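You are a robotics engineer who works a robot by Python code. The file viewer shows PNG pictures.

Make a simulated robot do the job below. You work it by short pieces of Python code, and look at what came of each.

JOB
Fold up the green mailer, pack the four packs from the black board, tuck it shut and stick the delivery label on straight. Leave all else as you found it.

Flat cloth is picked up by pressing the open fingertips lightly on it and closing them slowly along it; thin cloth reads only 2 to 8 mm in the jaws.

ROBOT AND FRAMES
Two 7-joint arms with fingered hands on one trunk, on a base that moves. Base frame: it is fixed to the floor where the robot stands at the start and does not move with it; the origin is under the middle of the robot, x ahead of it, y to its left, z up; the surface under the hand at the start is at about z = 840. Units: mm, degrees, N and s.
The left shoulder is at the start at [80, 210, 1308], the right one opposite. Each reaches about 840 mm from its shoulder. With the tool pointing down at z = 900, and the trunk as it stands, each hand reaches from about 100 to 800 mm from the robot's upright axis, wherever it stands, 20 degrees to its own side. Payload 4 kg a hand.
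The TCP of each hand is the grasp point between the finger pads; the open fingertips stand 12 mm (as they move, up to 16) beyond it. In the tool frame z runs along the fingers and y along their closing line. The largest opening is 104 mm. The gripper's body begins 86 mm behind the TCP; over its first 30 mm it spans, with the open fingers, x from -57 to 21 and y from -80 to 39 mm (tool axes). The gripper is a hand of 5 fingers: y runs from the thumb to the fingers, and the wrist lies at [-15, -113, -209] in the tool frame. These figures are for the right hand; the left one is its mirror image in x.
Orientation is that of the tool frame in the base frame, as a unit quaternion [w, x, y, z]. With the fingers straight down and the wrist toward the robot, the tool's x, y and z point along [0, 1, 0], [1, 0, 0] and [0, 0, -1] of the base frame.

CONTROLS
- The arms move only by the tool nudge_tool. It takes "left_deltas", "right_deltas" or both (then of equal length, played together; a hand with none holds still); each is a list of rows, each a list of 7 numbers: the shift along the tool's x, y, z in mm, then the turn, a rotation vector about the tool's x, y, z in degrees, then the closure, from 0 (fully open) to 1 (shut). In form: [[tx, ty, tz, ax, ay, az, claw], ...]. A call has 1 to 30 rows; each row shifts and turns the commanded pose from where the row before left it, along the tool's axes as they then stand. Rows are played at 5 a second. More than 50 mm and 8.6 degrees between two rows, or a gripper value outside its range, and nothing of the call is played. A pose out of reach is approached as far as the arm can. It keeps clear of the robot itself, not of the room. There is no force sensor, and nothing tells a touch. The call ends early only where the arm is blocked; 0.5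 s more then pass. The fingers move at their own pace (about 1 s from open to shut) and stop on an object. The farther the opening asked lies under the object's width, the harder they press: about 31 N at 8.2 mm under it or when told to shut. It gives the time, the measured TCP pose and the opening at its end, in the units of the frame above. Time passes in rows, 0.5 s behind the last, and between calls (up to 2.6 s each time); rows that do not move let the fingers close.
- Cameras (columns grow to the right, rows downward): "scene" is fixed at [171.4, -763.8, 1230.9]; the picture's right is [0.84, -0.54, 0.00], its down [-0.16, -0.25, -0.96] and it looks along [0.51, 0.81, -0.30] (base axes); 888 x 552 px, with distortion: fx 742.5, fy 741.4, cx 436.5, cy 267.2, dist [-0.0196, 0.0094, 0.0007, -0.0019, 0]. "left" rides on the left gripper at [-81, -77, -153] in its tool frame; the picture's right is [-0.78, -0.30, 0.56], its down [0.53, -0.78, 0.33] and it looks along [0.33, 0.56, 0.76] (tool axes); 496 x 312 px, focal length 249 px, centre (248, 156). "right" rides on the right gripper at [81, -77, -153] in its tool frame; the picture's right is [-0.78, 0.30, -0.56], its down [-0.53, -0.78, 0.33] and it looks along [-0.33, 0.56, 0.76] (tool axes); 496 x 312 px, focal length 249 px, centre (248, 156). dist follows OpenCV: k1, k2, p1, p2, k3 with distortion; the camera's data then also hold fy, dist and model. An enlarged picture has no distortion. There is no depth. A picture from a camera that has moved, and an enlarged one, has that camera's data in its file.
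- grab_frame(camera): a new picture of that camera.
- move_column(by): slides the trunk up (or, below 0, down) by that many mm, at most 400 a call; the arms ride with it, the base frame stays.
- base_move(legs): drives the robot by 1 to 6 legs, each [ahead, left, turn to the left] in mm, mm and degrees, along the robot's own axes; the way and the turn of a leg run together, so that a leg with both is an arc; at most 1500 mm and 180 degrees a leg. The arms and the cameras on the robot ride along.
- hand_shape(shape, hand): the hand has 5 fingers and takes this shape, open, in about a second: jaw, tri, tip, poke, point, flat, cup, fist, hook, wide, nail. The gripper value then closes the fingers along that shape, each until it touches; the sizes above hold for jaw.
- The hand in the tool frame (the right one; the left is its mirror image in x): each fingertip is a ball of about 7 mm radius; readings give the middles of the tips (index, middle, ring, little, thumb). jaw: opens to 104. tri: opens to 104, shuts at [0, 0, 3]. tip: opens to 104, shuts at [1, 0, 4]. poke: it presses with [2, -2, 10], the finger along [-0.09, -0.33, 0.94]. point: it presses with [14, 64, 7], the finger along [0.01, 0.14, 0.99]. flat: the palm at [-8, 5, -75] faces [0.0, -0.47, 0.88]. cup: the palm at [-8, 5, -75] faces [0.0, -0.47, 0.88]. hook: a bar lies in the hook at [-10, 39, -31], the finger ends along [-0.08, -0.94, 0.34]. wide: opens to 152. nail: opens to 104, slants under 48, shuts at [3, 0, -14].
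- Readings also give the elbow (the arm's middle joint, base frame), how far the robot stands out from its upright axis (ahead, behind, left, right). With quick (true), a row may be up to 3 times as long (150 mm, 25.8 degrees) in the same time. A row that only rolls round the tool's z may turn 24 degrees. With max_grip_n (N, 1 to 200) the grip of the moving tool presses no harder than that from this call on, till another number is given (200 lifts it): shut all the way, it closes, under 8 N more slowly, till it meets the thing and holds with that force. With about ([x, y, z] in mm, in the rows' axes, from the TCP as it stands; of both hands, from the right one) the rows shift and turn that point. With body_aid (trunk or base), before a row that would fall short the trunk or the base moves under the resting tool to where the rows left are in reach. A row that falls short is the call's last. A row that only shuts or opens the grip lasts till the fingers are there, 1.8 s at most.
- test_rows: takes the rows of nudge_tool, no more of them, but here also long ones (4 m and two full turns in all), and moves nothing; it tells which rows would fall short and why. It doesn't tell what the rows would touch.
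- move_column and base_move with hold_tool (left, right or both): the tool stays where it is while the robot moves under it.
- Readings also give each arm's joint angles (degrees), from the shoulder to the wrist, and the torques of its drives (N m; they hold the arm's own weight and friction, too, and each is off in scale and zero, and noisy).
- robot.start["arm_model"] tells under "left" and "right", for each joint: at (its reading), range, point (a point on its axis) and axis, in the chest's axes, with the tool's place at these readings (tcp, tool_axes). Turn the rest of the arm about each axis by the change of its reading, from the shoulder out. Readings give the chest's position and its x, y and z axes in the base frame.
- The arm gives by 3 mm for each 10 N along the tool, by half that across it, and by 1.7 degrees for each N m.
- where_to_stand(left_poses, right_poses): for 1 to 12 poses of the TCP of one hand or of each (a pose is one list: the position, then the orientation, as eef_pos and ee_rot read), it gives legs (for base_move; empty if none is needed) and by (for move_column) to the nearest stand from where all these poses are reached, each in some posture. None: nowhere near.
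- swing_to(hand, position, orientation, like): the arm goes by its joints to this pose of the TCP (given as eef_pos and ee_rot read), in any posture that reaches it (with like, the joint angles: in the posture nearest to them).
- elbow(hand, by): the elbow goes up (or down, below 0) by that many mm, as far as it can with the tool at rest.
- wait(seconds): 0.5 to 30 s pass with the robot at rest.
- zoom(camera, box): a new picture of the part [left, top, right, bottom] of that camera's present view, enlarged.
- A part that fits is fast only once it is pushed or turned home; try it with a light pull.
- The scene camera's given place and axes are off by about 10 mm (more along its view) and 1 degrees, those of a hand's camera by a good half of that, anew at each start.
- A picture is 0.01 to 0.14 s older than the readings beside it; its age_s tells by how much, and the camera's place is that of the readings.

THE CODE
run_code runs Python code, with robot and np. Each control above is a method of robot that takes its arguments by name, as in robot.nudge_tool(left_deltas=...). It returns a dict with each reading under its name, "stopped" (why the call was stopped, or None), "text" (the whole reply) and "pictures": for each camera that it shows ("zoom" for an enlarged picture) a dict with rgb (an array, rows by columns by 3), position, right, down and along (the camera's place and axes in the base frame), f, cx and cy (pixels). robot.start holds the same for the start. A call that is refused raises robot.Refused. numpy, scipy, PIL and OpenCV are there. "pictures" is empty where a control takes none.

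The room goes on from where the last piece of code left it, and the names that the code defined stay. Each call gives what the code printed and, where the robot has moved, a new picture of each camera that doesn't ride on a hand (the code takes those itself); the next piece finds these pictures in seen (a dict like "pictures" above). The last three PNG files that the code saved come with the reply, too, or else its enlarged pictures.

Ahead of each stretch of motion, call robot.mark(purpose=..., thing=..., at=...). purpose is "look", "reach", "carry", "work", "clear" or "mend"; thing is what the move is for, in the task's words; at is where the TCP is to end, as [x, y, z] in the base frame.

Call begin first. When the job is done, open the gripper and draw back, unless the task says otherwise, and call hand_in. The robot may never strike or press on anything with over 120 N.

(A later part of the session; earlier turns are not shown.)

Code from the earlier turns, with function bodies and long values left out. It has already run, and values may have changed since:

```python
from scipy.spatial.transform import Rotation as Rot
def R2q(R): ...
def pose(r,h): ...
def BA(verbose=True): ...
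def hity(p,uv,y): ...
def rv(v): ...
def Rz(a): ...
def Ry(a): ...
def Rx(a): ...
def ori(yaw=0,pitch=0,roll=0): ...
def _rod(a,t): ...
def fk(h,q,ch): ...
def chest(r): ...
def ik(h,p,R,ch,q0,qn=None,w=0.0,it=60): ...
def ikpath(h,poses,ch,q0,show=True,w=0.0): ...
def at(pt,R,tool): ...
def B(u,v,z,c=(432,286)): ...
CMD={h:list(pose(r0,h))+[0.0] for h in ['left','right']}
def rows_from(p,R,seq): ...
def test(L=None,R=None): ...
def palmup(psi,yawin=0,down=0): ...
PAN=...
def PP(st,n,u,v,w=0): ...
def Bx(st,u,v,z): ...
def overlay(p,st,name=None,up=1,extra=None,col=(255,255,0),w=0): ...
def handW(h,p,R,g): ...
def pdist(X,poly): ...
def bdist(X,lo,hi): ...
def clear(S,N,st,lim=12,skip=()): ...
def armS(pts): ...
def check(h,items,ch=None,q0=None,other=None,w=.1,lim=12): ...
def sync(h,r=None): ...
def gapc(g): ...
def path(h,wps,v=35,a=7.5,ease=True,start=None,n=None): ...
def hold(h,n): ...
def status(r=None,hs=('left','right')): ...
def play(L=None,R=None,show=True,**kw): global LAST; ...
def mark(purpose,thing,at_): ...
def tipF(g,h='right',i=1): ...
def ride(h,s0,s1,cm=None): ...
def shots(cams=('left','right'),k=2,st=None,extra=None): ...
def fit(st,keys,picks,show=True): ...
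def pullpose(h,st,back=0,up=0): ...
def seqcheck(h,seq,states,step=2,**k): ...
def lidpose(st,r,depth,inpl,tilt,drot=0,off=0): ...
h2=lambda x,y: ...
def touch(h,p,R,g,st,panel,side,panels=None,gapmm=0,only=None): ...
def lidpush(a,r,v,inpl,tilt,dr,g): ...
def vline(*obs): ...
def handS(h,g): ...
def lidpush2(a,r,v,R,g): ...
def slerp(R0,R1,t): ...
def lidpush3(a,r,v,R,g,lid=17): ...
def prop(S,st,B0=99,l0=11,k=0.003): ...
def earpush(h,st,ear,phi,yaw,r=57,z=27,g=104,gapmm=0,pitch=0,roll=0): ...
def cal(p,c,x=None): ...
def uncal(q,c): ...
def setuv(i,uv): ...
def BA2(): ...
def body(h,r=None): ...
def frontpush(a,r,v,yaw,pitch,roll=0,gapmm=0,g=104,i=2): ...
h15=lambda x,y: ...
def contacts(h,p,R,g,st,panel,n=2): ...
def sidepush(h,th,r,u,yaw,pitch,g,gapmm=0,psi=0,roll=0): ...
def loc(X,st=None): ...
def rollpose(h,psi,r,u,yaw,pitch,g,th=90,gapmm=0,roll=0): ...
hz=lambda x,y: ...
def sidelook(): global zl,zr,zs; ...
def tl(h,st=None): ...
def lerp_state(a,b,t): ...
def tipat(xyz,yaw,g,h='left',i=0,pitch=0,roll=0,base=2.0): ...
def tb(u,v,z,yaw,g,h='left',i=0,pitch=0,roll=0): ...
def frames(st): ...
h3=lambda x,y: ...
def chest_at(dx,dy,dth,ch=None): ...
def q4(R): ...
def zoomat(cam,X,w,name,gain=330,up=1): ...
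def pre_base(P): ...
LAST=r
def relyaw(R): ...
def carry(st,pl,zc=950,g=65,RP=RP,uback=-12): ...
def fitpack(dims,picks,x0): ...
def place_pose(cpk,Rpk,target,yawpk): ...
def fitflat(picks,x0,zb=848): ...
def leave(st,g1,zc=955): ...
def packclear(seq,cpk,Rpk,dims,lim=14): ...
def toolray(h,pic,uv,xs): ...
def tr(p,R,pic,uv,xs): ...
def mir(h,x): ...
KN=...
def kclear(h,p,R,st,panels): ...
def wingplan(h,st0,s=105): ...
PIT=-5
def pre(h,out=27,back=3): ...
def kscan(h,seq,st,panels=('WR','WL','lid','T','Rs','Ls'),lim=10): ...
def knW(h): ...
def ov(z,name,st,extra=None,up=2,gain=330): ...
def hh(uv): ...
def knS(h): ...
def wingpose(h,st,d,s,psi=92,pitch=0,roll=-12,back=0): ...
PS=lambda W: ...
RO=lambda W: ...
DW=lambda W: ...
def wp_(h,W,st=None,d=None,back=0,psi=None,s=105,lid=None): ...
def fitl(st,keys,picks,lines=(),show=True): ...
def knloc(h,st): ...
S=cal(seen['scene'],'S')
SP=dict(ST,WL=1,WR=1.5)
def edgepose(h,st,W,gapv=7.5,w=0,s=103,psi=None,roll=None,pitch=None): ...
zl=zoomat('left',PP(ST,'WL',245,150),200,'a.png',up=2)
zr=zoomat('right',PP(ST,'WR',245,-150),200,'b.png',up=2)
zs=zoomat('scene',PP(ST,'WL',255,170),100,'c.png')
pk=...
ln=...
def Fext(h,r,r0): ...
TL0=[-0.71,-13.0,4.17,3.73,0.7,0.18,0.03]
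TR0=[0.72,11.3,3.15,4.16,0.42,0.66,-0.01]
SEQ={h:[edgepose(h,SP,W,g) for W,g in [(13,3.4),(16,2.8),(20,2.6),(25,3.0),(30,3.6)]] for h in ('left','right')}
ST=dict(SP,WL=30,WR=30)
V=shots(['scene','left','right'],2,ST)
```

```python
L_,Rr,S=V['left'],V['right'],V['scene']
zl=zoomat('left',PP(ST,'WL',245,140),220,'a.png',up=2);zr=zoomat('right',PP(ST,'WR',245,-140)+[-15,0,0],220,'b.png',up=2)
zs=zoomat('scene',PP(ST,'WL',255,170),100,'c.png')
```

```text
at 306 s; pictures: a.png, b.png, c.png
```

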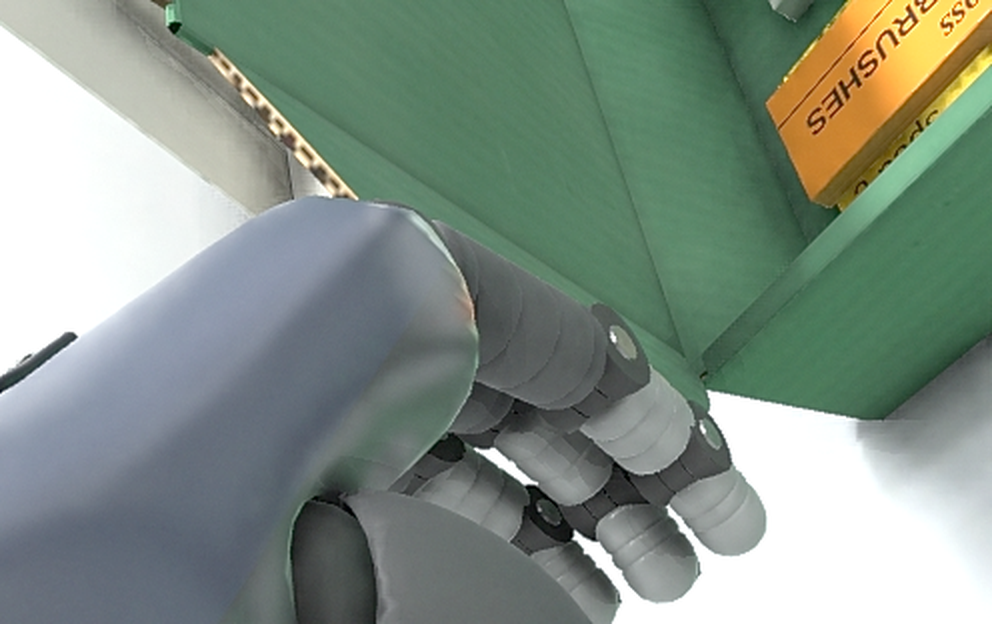

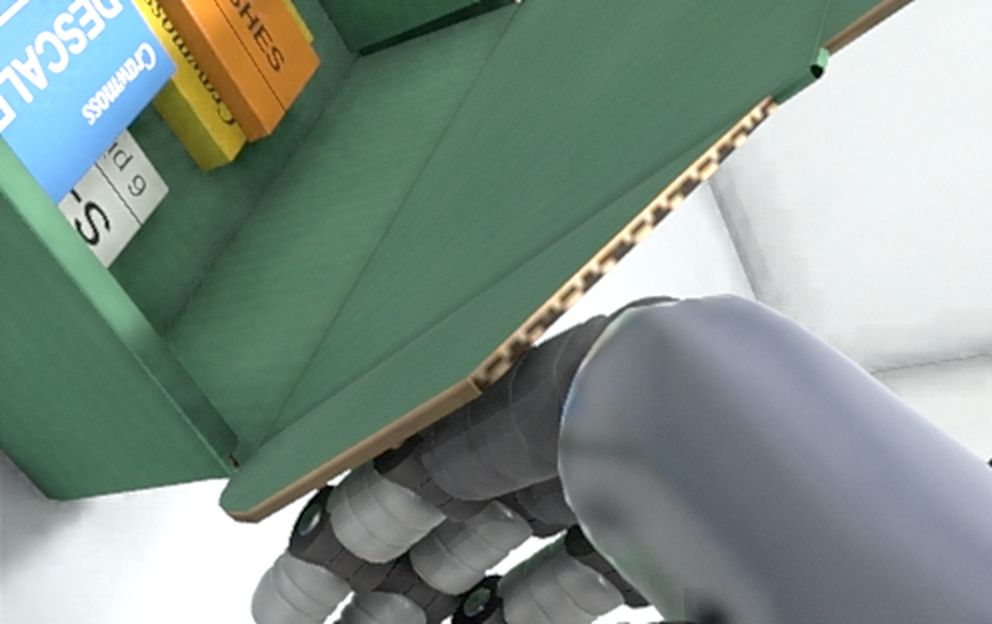

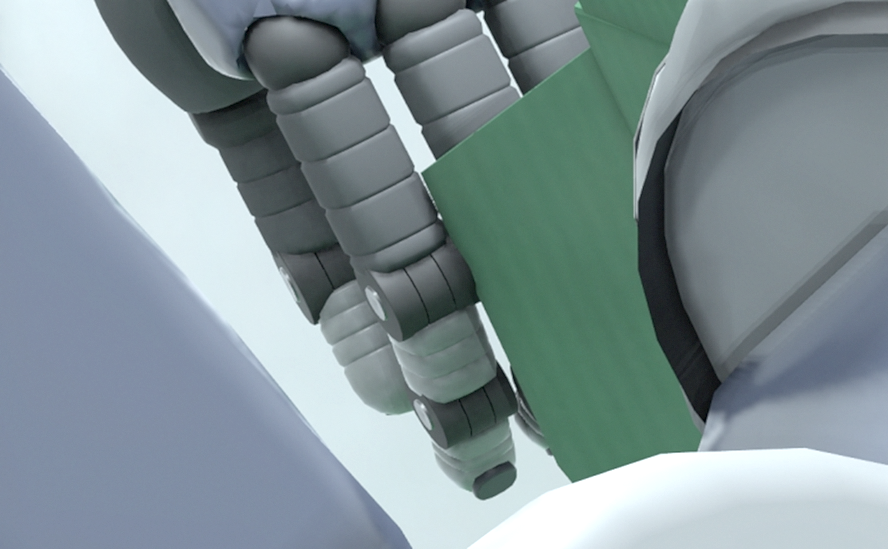

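```python
pk=[('WL',(277.5,176,1.5),zs,(421,173)),('WL',(299.5,112,1.5),zs,(590,48)),('WL',(299.5,112,1.5),zl,hh((217,48))),('WR',(299.5,-112,1.5),zr,hh((768,96))),('WR',(277.5,-176,1.5),zr,hh((470,377))),('WR',(220,-176,1.5),zr,hh((240,512))),
    ('Lo',(80.5,197,-1.5),zl,hh((709,388))),('Ro',(80.5,-197,-1.5),zr,hh((231,477))),('Lo',(80.5,123,-1.5),zl,hh((875,420))),('Ro',(80.5,-123,-1.5),zr,hh((50,500))),('Ro',(-80.5,-123,-1.5),Rr,(192,87)),('Lo',(-80.5,123,-1.5),L_,(764,121))]
ln=[('WL',(299.5,112,1.5),(277.5,176,1.5),zl,hh((358,196))),('WL',(220,176,1.5),(277.5,176,1.5),zs,(545,437))]
ST=fitl(dict(SP,WL=15,WR=15,lid=20),['x','y','yaw','lid','WL','WR'],pk,ln)
print(knloc('left',ST),knloc('right',ST))
print([Bx(ST,u,v,0).round(0) for u,v in [(-80,124),(-80,-124),(80,-124)]])
overlay(L_,ST,'a.png');overlay(Rr,ST,'b.png')
```

```text
{'x': 478.39, 'y': 179.5, 'yaw': 1.57, 'lid': 23.23, 'WL': 17.4, 'WR': 13.46} res [0.4 1.5 0.5 0.8 0.6 1.5 2.6 1.9 1.4 1.4 2.8 0.9] [-1.2  0.5]
{'idx': [105.4, 185.3, 5.0], 'mid': [104.0, 167.9, -9.3]} {'idx': [97.1, -159.6, -9.8], 'mid': [96.4, -140.9, -22.4]}
[array([395., 301., 842.]), array([402.,  53., 842.]), array([562.,  58., 842.])]
at 306 s; pictures: a.png, b.png
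```

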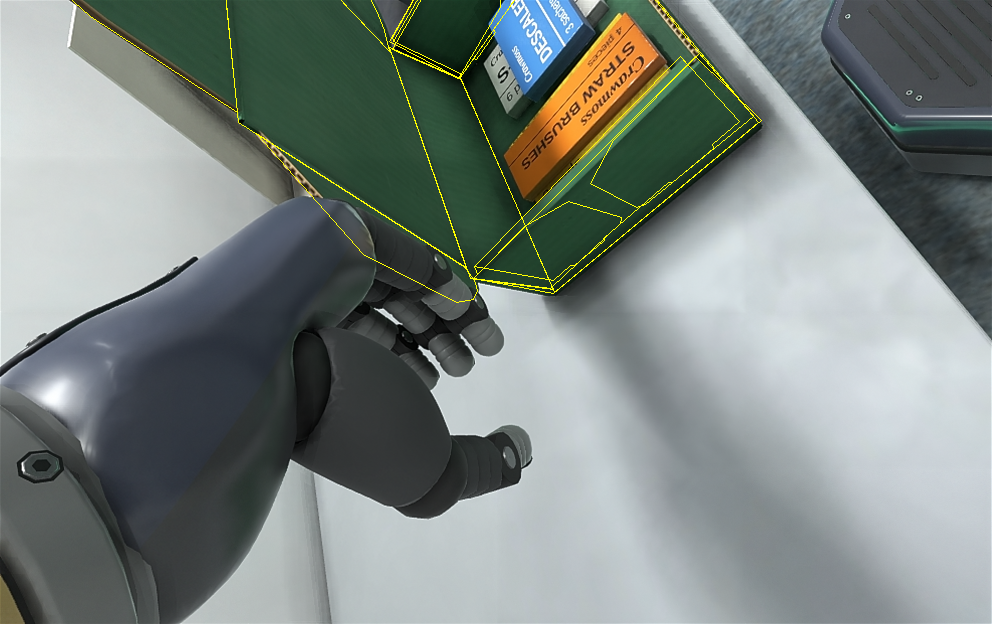

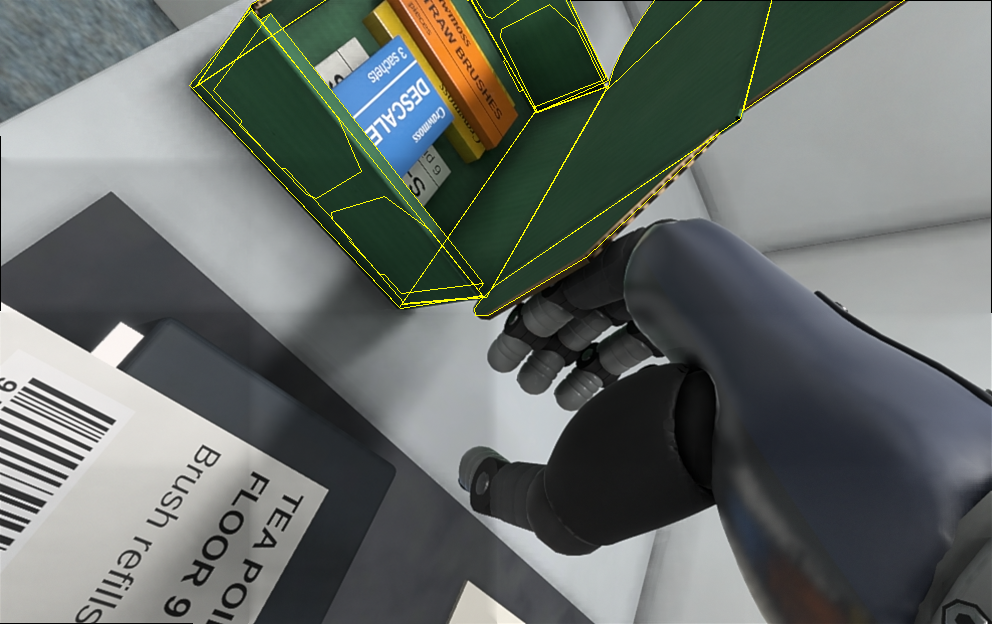

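```python
SP=dict(ST);RB=Rz(SP['yaw'])
Rw_=frames(SP)['WR'][0];Rl_=frames(SP)['WL'][0]
p,R,c=CMD['right'];e_=pose(LAST,'right')[0]-p
mv=lambda ds,dv,dw:(p+Rw_@np.array([ds,dv,dw]),R,c)
sR=path('right',[mv(1,-8,-3)+(6,),mv(3,-22,-4)+(7,),mv(4,-28,1)+(6,),mv(5,-28,10.5)+(5,)],n=8)
p,R,c=CMD['left']
sL=path('left',[(p+Rl_@np.array([0,0.5,-2.5]),R,c)],n=8)
mark('mend','mailer lid wings',sR[-1][0])
r=play(L=sL,R=sR)
V=shots(['left','right'],2,ST);V['scene']=S
zl=zoomat('left',PP(ST,'WL',245,140),220,'a.png',up=2);zr=zoomat('right',PP(ST,'WR',245,-140),220,'b.png',up=2)
zs=zoomat('scene',PP(ST,'WL',255,170),100,'c.png')
```

```text
rows 8 t 308.6 chest [62.7, -8.3, 1279.4] 
left pos [513.2 403.7 979. ] err [ 1.1 -0.7 -0.7] rot err [-0.3  0.2 -0.1] gap 31.0 q [-94.6, -58.2, 111.4, 80.9, 88.3, -89.8, -97.9] el [163.5, 450.4, 1113.0]
   tips [[-5.7, 21.7, 3.7], [12.0, 22.3, 3.7], [27.3, 22.1, 0.4], [43.3, 23.7, -11.9], [0.0, -22.9, 3.1]] tq [-0.94, -12.15, 4.08, 4.05, 0.7, 0.19, 0.04]
right pos [539.5 -42.4 977.6] err [-1.1 -0.7 -0.6] rot err [ 0.  -0.1 -0. ] gap 30.6 q [22.2, 42.5, -54.4, 92.4, 56.0, -83.8, -60.4] el [300.6, -321.0, 1050.3]
   tips [[6.6, 22.5, 3.3], [-11.7, 22.0, 3.9], [-27.9, 21.8, -1.0], [-42.5, 24.6, -12.1], [0.1, -23.2, 2.8]] tq [0.57, 9.34, 2.77, 3.98, 0.39, 0.69, -0.01]
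at 309 s; pictures: scene, a.png, b.png, c.png
```

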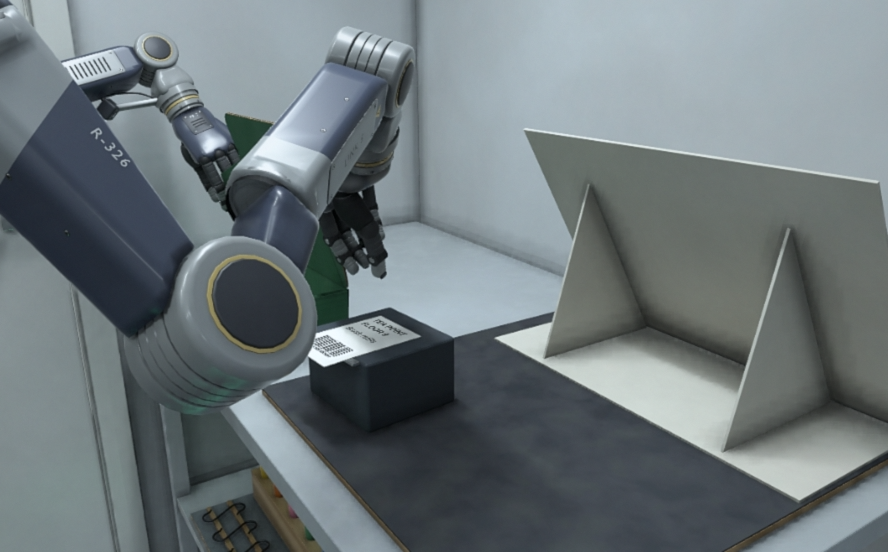

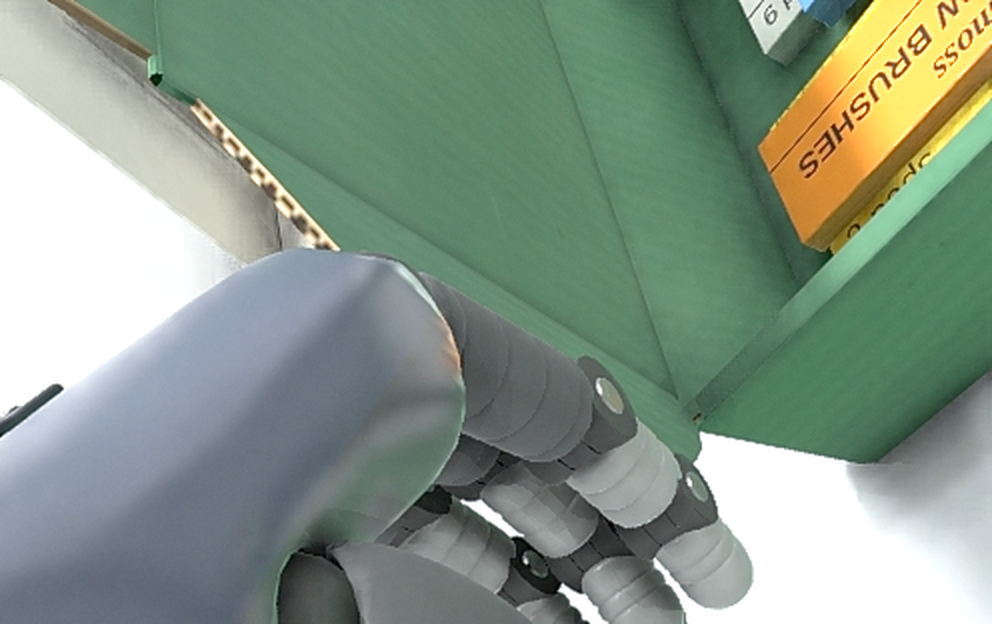

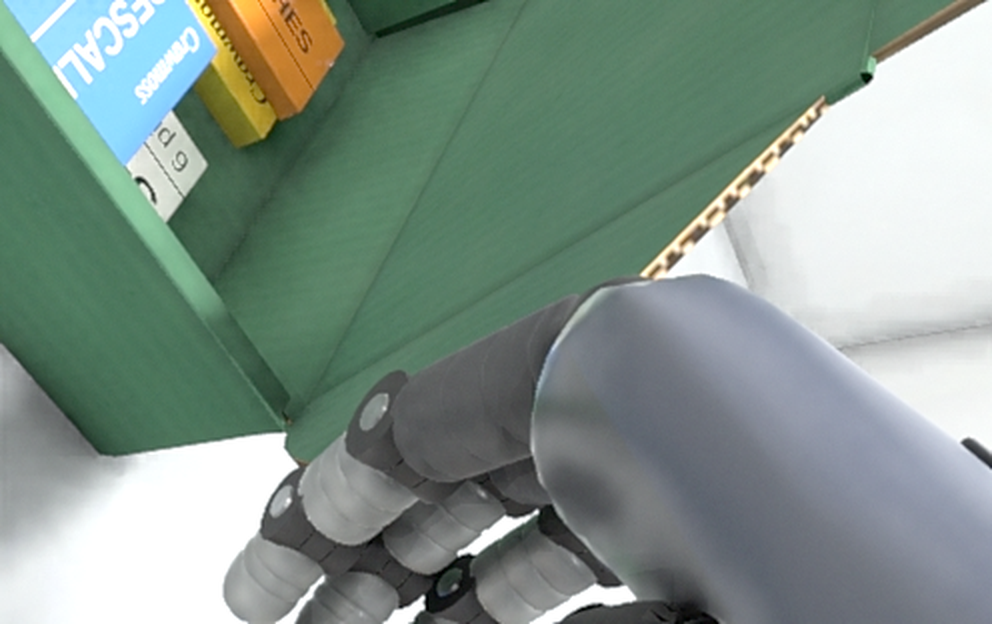

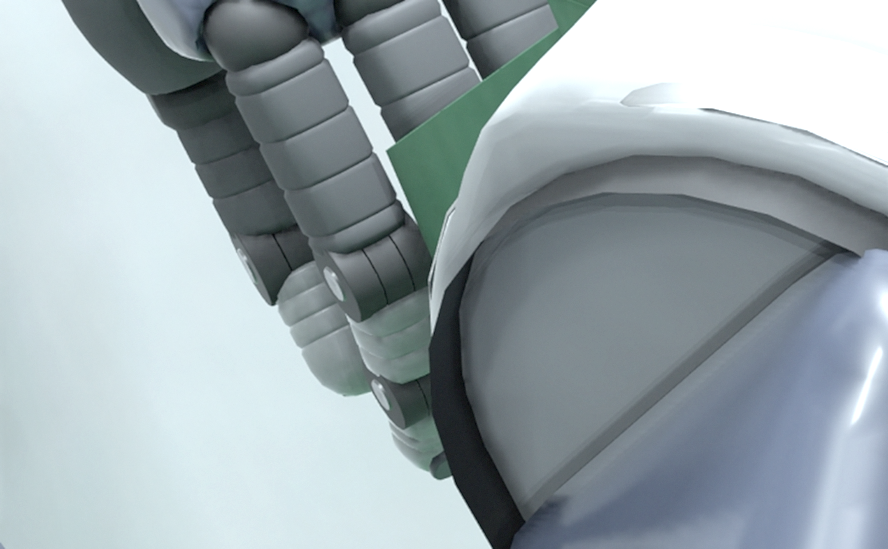

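```python
pk=[('WL',(277.5,176,1.5),zs,(387,151)),('WL',(299.5,112,1.5),zs,(557,27)),('WL',(299.5,112,1.5),zl,hh((198,100))),('WR',(299.5,-112,1.5),zr,hh((820,97))),
    ('Lo',(80.5,197,-1.5),zl,hh((699,431))),('Ro',(80.5,-197,-1.5),zr,hh((286,432))),('Lo',(80.5,123,-1.5),zl,hh((872,464))),('Ro',(80.5,-123,-1.5),zr,hh((102,456)))]
ln=[('WL',(299.5,112,1.5),(277.5,176,1.5),zl,hh((340,248))),('WR',(299.5,-112,1.5),(277.5,-176,1.5),zr,hh((638,274)))]
ST=fitl(dict(SP),['x','y','yaw','lid','WL','WR'],pk,ln)
print(knloc('left',ST),knloc('right',ST))
for h in ('left','right'): print(h,relyaw(CMD[h][1])-ST['yaw'])
overlay(V['left'],ST,'a.png');overlay(V['right'],ST,'b.png')
# gap between the wing's lower edge and the wall top
for lid in (15,18,21,24):
    o=[]
    for W in (30,40,50,60,70,80,88):
        s=dict(ST,lid=lid,WR=W);P_=np.array(PAN['WR'][3],float)[[0,6,5,4]];Q=np.concatenate([np.linspace(P_[i],P_[i+1],12) for i in range(3)])
        X=np.array([loc(PP(s,'WR',a,b,w),s) for a,b in Q for w in (-1.5,1.5)]);m=(X[:,1]<-115.5)&(X[:,1]>-124.5)&(X[:,0]<80.5)
        o.append(round((X[m,2]-75.5).min(),1) if m.any() else None)
    print(lid,o)
```

```text
{'x': 478.16, 'y': 181.06, 'yaw': 1.57, 'lid': 21.34, 'WL': 17.51, 'WR': 12.99} res [0.6 1.4 0.8 0.5 0.7 0.8 1.1 1. ] [-0.9 -0. ]
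{'idx': [105.5, 185.4, 5.8], 'mid': [104.6, 168.0, -8.5]} {'idx': [101.8, -189.5, 3.8], 'mid': [101.6, -171.0, -8.9]}
left -84.63299028190208
right 94.3529902819021
15 [np.float64(0.5), np.float64(0.7), np.float64(0.7), np.float64(0.5), np.float64(0.6), np.float64(1.0), None]
18 [np.float64(0.3), np.float64(0.3), np.float64(0.3), np.float64(0.3), np.float64(0.2), np.float64(0.3), None]
21 [np.float64(0.0), np.float64(-0.0), np.float64(-0.1), np.float64(-0.3), np.float64(-0.4), np.float64(-0.4), None]
24 [np.float64(-0.2), np.float64(-0.4), np.float64(-0.6), np.float64(-1.0), np.float64(-1.4), np.float64(-1.5), None]
at 309 s; pictures: a.png, b.png
```

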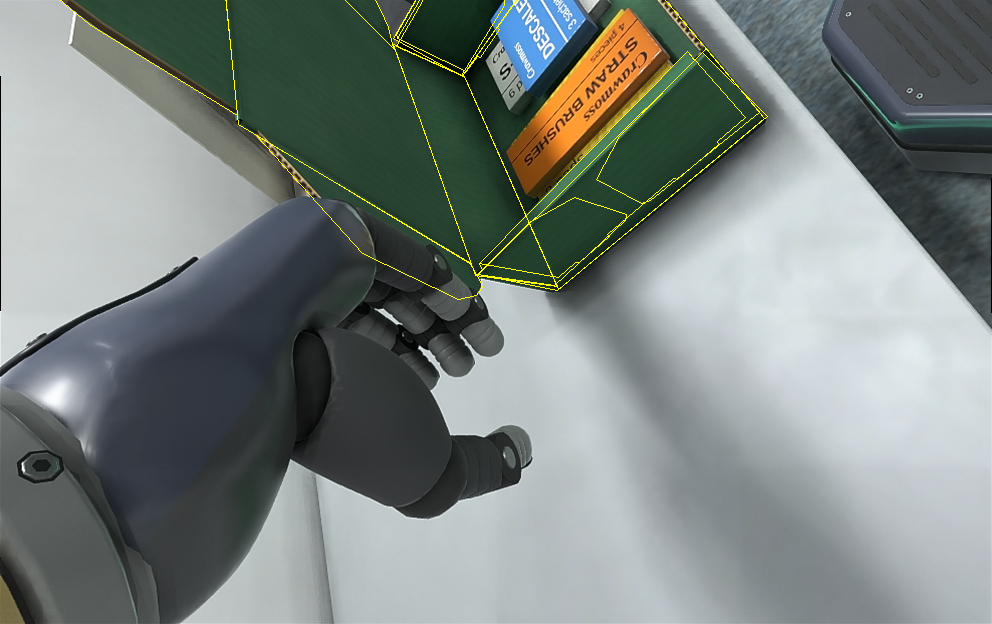

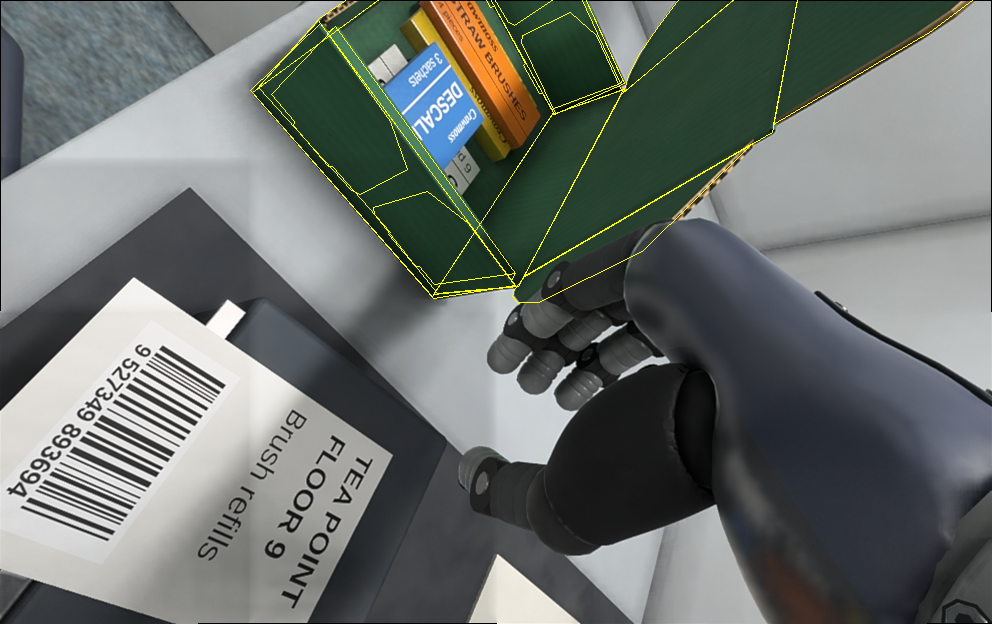

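```python
SP=dict(ST);RB=Rz(SP['yaw'])
PS=lambda W: max(107-W,58)
DW=lambda W: np.interp(W,[15,25,40,50,60,70,92],[50.5,50,51.3,51.8,50.5,48.5,46])
LD=lambda W: np.interp(W,[15,25,45],[21.3,21,18])
def wq(h,W,st=None,d=None,psi=None,lid=None,s=103,roll=-17,back=0):
    st=dict(st or SP,WR=W,WL=W,lid=LD(W) if lid is None else lid)
    return wingpose(h,st,d or DW(W),s,psi or PS(W),PIT,roll,back)
for h in ('left','right'):
    it=[]
    for W,lid in [(20,None),(45,None),(70,None),(92,None),(93,35),(93,48)]:
        p,R,c=wq(h,W,lid=lid);it.append((str(W),p,R,30,dict(SP,WR=W,WL=W,lid=lid or LD(W))))
    o=check(h,it,w=.0001,lim=10)
sR=[wq('right',13.5,d=55,psi=93.5,s=102),wq('right',15,d=51.5,psi=92.5,s=102)]
sL=[wq('left',17.5,d=55,psi=85.5,s=104),wq('left',17.5,d=52.5,psi=86.5,s=104)]
for W in (19,23,28,34,40,45):
    sR.append(wq('right',W));sL.append(wq('left',W,psi=min(PS(W),86.5)))
print(np.round(rows_from(*CMD['left'][:2],sL),1)[:,:6]);print(np.round(rows_from(*CMD['right'][:2],sR),1)[:,:6])
```

```text
20       [-96 -58 111  80  88 -89 -98]  el [ 170  449 1116] wr [ 458  489 1191] ['WL:idx -7'] 
45       [-82 -49 106 100  74 -82 -71]  el [ 109  417 1078] wr [ 387  442 1188] ['WL:idx -6'] 
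70       [-77 -45 103 107  69 -82 -65]  el [  94  401 1065] wr [ 369  415 1185] ['WL:idx -7'] 
92       [-76 -44 101 110  67 -82 -63]  el [  92  394 1060] wr [ 366  397 1184] ['WL:idx -1'] 
93       [-67 -39  94 112  64 -81 -68]  el [  66  367 1046] wr [ 343  396 1160] ['WL:idx -1'] 
93       [-60 -36  88 112  62 -80 -72]  el [  51  347 1038] wr [ 331  396 1137] ['Lo:idx 9', 'Ls:idx 10', 'WL:idx -1'] 
20       [ 21  39 -55  97  48 -83 -49]  el [ 290 -310 1041] wr [ 475 -127 1191] ['WR:idx -7'] 
45       [ 17  31 -58 108  22 -87 -18]  el [ 260 -286 1016] wr [ 402  -84 1188] ['WR:idx -6'] 
70       [ 12  29 -59 109  16 -88 -10]  el [ 260 -273 1013] wr [ 382  -59 1185] ['WR:idx -7'] 
92       [  8  30 -59 108  15 -88  -7]  el [ 268 -265 1016] wr [ 378  -41 1184] ['WR:idx -1'] 
93       [ 10  23 -63 110   9 -85  -8]  el [ 232 -264 1000] wr [ 355  -41 1159] ['WR:idx -1'] 
93       [ 13  17 -65 109   5 -82 -11]  el [ 200 -262  990] wr [ 343  -41 1137] ['Ro:idx 9', 'Rs:idx 10', 'WR:idx -1'] 
[[ 0.9  1.7  1.   0.2 -0.6 -0.6]
 [ 1.5  2.5  0.  -0.3  0.1  1. ]
 [-0.7  2.3  0.8  0.   0.   0. ]
 [-5.5  0.7 -0.8  0.7 -0.2 -2.4]
 [-8.   0.8 -1.6  1.5 -0.4 -4.8]
 [-9.3  0.9 -2.1  1.8 -0.5 -5.7]
 [-9.3  1.  -2.4  1.8 -0.5 -5.7]
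 [-7.8  1.1 -2.2  1.5 -0.4 -4.8]]
[[ 2.8  3.2 -1.1  0.7  0.7  2.2]
 [ 1.2  3.5 -0.5  0.3  0.1  1. ]
 [ 7.   1.7 -2.4  1.3  0.4  4.3]
 [ 6.8  0.8 -1.2  1.2  0.3  3.8]
 [ 8.   0.8 -1.6  1.5  0.4  4.8]
 [ 9.3  0.9 -2.1  1.8  0.5  5.7]
 [ 9.3  1.  -2.4  1.8  0.5  5.7]
 [ 7.8  1.1 -2.2  1.5  0.4  4.8]]
at 309 s; pictures: none, as the robot has not moved
```

```python
mark('work','mailer lid wings',sR[-1][0])
r=play(L=sL,R=sR)
print(Fext('left',LAST,TL0).round(1),Fext('right',LAST,TR0).round(1))
ST=dict(SP,WL=45,WR=45,lid=18)
V=shots(['scene','left','right'],2,ST)
```

```text
rows 8 t 310.7 chest [62.8, -6.6, 1278.1] 
left pos [477.7 382.7 975.5] err [ 0.5 -0.8  0.9] rot err [-0.1  0.1  0.1] gap 30.7 q [-81.3, -48.5, 106.5, 101.2, 73.8, -82.7, -70.9] el [106.0, 416.5, 1073.3]
   tips [[-5.7, 21.7, 3.7], [10.8, 22.2, 5.8], [27.3, 22.1, 0.4], [43.3, 23.7, -11.9], [0.0, -22.9, 3.1]] tq [-0.96, -8.98, 3.4, 4.79, 0.6, 0.37, 0.1]
right pos [487.9 -21.1 973.4] err [-0.4  0.  -1.2] rot err [0.1 0.1 0.1] gap 30.9 q [17.2, 30.6, -59.1, 109.1, 22.8, -86.9, -17.8] el [255.9, -289.0, 1014.6]
   tips [[6.6, 22.5, 3.3], [-11.7, 22.0, 3.9], [-27.9, 21.8, -1.0], [-42.5, 24.6, -12.1], [0.1, -23.2, 2.8]] tq [-0.06, 6.31, 1.5, 4.76, 0.04, 0.69, 0.01]
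[-0.6  4.3  2.9] [8.2 1.1 3.6]
at 311 s; pictures: scene, scene.png, left.png, right.png
```

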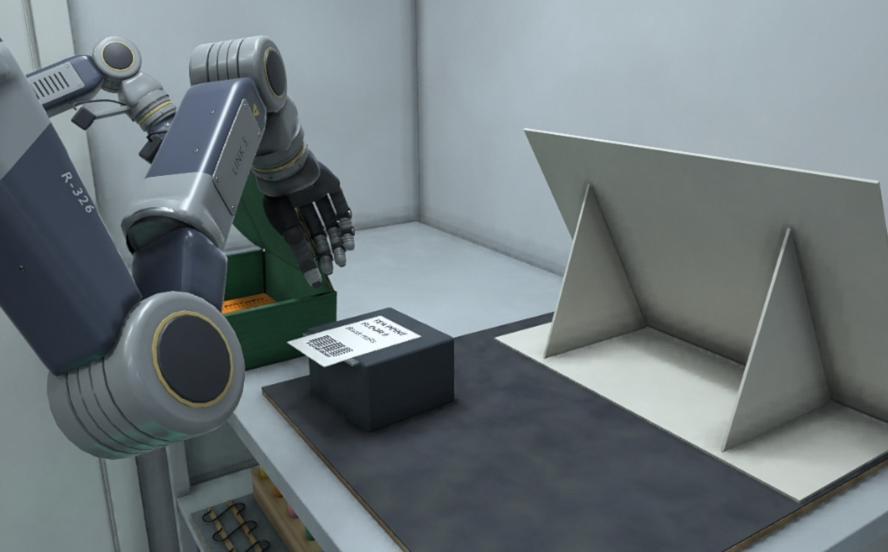

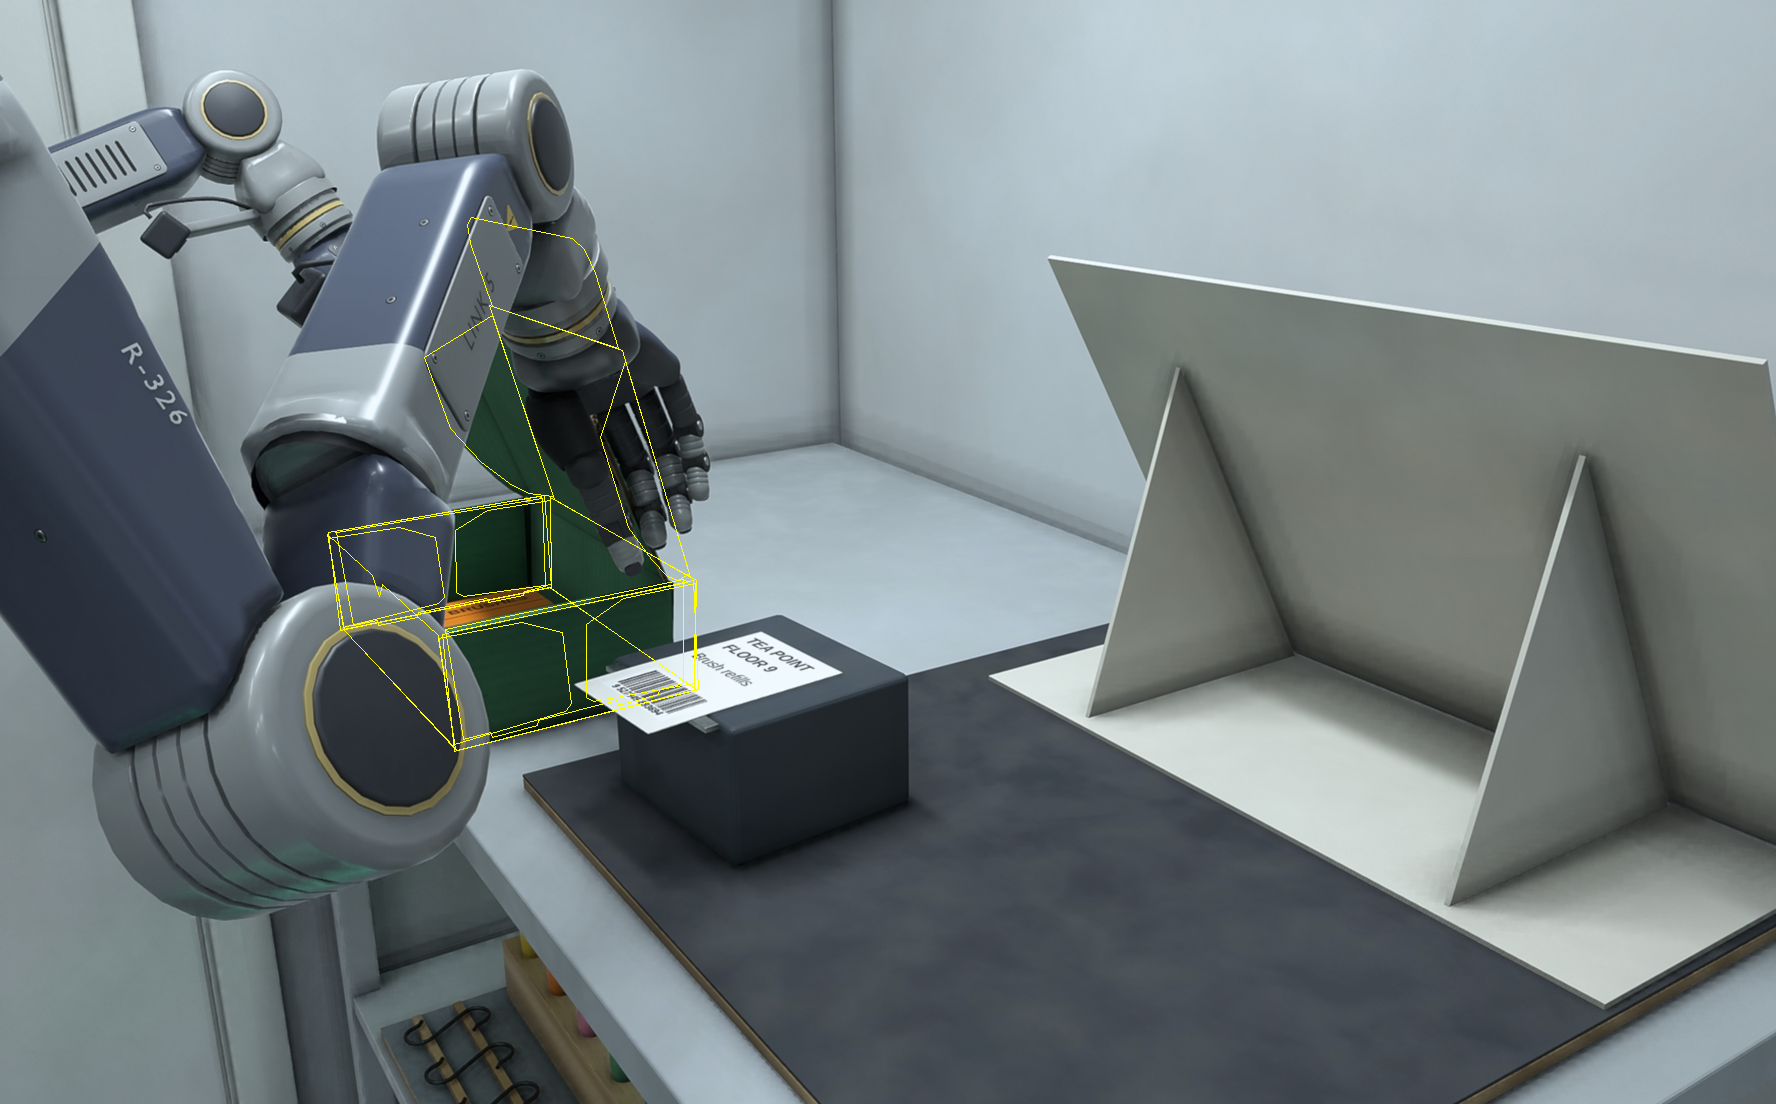

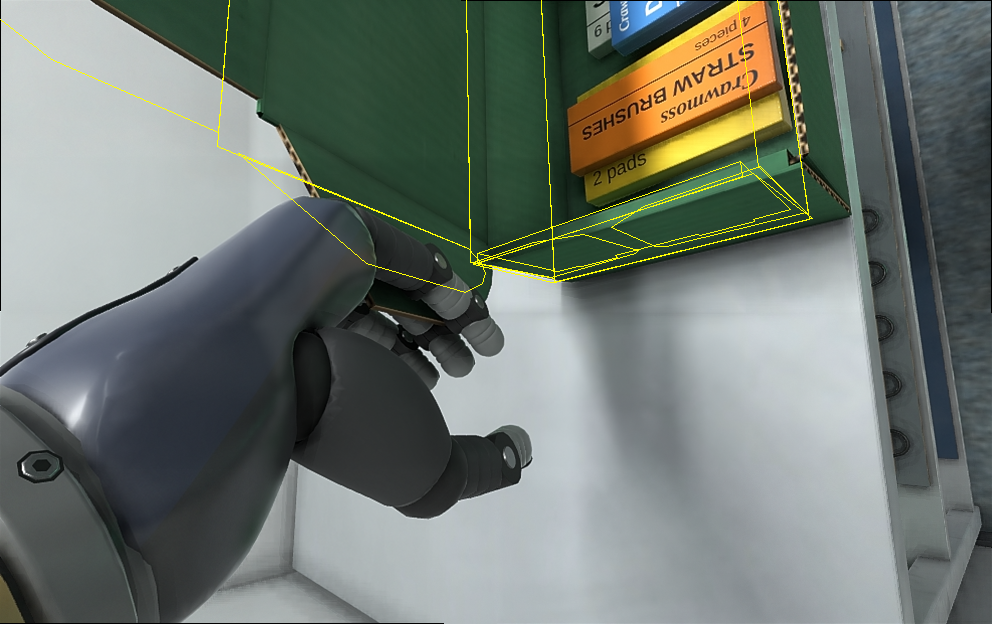

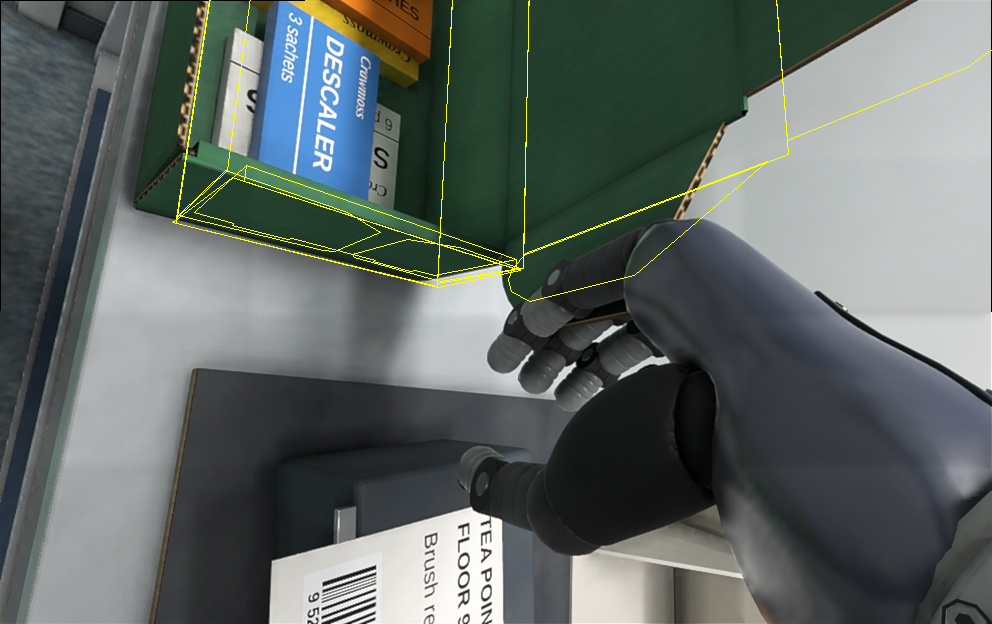

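```python
L_,Rr,S=V['left'],V['right'],V['scene']
pk=[('WL',(299.5,112,1.5),L_,(280,125)),('WR',(299.5,-112,1.5),Rr,(722,123)),
    ('Lo',(80.5,197,-1.5),L_,(490,264)),('Ro',(80.5,-197,-1.5),Rr,(501,263)),('Lo',(80.5,123,-1.5),L_,(567,283)),('Ro',(80.5,-123,-1.5),Rr,(425,279)),('Ro',(-80.5,-123,-1.5),Rr,(134,205)),('Lo',(-80.5,123,-1.5),L_,(851,214))]
ln=[('WL',(299.5,112,1.5),(277.5,176,1.5),L_,(320,196)),('WR',(299.5,-112,1.5),(277.5,-176,1.5),Rr,(673,219)),('WL',(220,176,0),(277.5,176,0),L_,(410,314)),('WR',(220,-176,0),(277.5,-176,0),Rr,(595,320))]
ST=fitl(dict(SP),['x','y','yaw','lid','WL','WR'],pk,ln)
print(knloc('left',ST),knloc('right',ST))
print([Bx(ST,u,v,0).round(0) for u,v in [(-80,124),(-80,-124),(80,-124)]])
overlay(L_,ST,'a.png');overlay(Rr,ST,'b.png')
```

```text
{'x': 463.11, 'y': 183.09, 'yaw': 1.44, 'lid': 23.78, 'WL': 23.44, 'WR': 19.26} res [1.6 0.2 1.  1.5 1.9 3.  3.  2.4] [ 0.1  0.1 -0.   0.1]
{'idx': [104.2, 162.6, 7.5], 'mid': [101.2, 150.4, -11.2]} {'idx': [102.4, -167.4, 10.3], 'mid': [99.4, -156.6, -9.2]}
[array([380., 305., 842.]), array([386.,  57., 842.]), array([546.,  61., 842.])]
at 311 s; pictures: a.png, b.png
```

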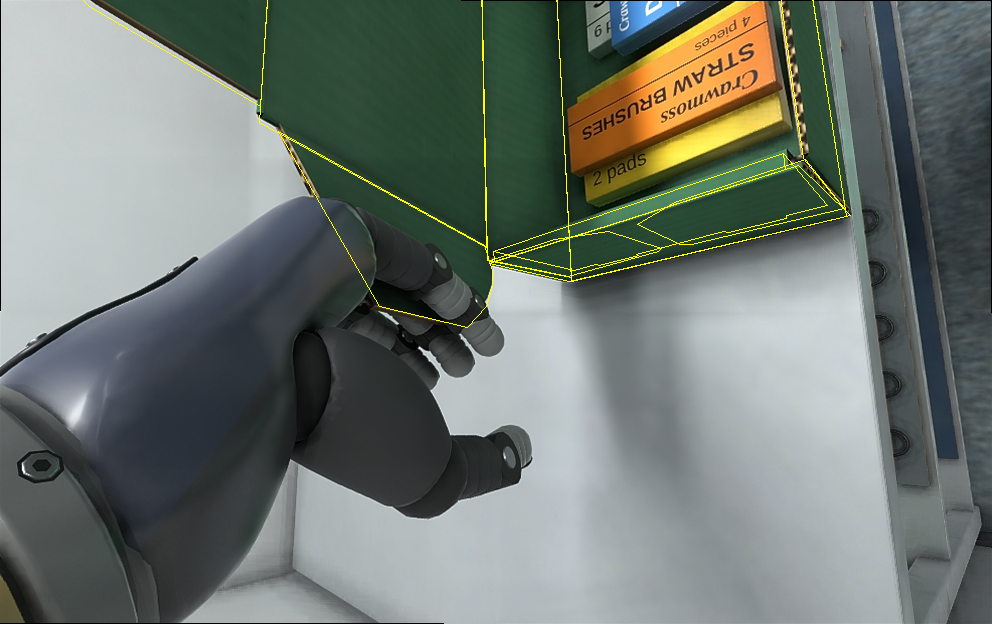

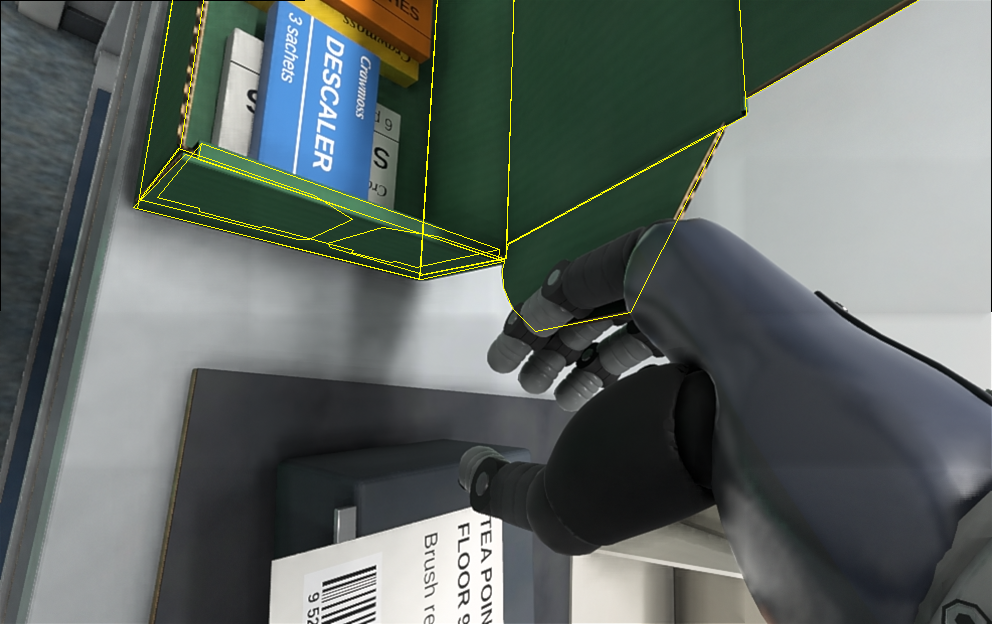

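```python
SP=dict(ST);RB=Rz(SP['yaw'])
SEQ={}
for h,sg in (('left',1),('right',-1)):
    p,R,c=CMD[h]
    SEQ[h]=path(h,[(p+RB@[20,0,4],R,c,7),(p+RB@[62,0,4.5],R,c,8)],n=10)
    o=seqcheck(h,SEQ[h][-1:],None,w=.0001)
mark('mend','mailer (away from the table edge)',SEQ['right'][-1][0])
r=play(L=SEQ['left'],R=SEQ['right'])
ST=dict(SP,x=SP['x']+44,lid=14)
V=shots(['scene','left','right'],2,ST)
```

```text
Traceback (most recent call last):
  File "code208", line 6, in <module>
    o=seqcheck(h,SEQ[h][-1:],None,w=.0001)
  File "code21", line 16, in seqcheck
    return check(h,[(str(i),seq[i][0],seq[i][1],104*(1-seq[i][2]),states[i]) for i in idx],**k)
                                                                  ~~~~~~^^^
TypeError: 'NoneType' object is not subscriptable
at 311 s; pictures: none, as the robot has not moved
```

```python
SEQ={}
for h,sg in (('left',1),('right',-1)):
    p,R,c=CMD[h]
    SEQ[h]=path(h,[(p+RB@[20,0,4],R,c,7),(p+RB@[62,0,4.5],R,c,8)],n=10)
    o=seqcheck(h,SEQ[h][-1:],dict(SP,x=SP['x']+44,lid=14),w=.0001)
mark('mend','mailer (away from the table edge)',SEQ['right'][-1][0])
r=play(L=SEQ['left'],R=SEQ['right'])
ST=dict(SP,x=SP['x']+44,lid=14)
V=shots(['scene','left','right'],2,ST)
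```

```text
0        [-95 -54 110  90  75 -78 -69]  el [ 165  437 1096] wr [ 449  443 1192] ['WL:idx -7'] 
0        [ 13  40 -53  96  29 -82 -21]  el [ 302 -285 1040] wr [ 464  -83 1192] ['WR:mid -5'] 
rows 10 t 313.2 chest [64.4, -8.1, 1278.9] 
left pos [540.1 384.3 979.1] err [ 0.9 -0.8 -0. ] rot err [-0.2  0.2  0.1] gap 31.4 q [-94.7, -54.0, 110.0, 90.3, 75.0, -78.2, -68.8] el [160.1, 438.5, 1093.8]
   tips [[-5.7, 21.7, 3.7], [11.1, 22.1, 3.2], [27.3, 22.1, 0.4], [43.3, 23.7, -11.9], [0.0, -22.9, 3.1]] tq [-1.72, -10.73, 3.69, 4.39, 0.6, 0.73, 0.02]
right pos [550.4 -20.2 979.8] err [ 0.1 -0.6  0.7] rot err [0.2 0.1 0.2] gap 30.9 q [13.4, 39.8, -54.5, 96.7, 29.7, -81.9, -20.3] el [300.6, -286.5, 1042.7]
   tips [[6.6, 22.5, 3.3], [-11.7, 22.0, 3.9], [-27.9, 21.8, -1.0], [-42.5, 24.6, -12.1], [0.1, -23.2, 2.8]] tq [0.75, 9.01, 2.42, 4.47, -0.08, 0.98, -0.04]
at 313 s; pictures: scene, scene.png, left.png, right.png
```

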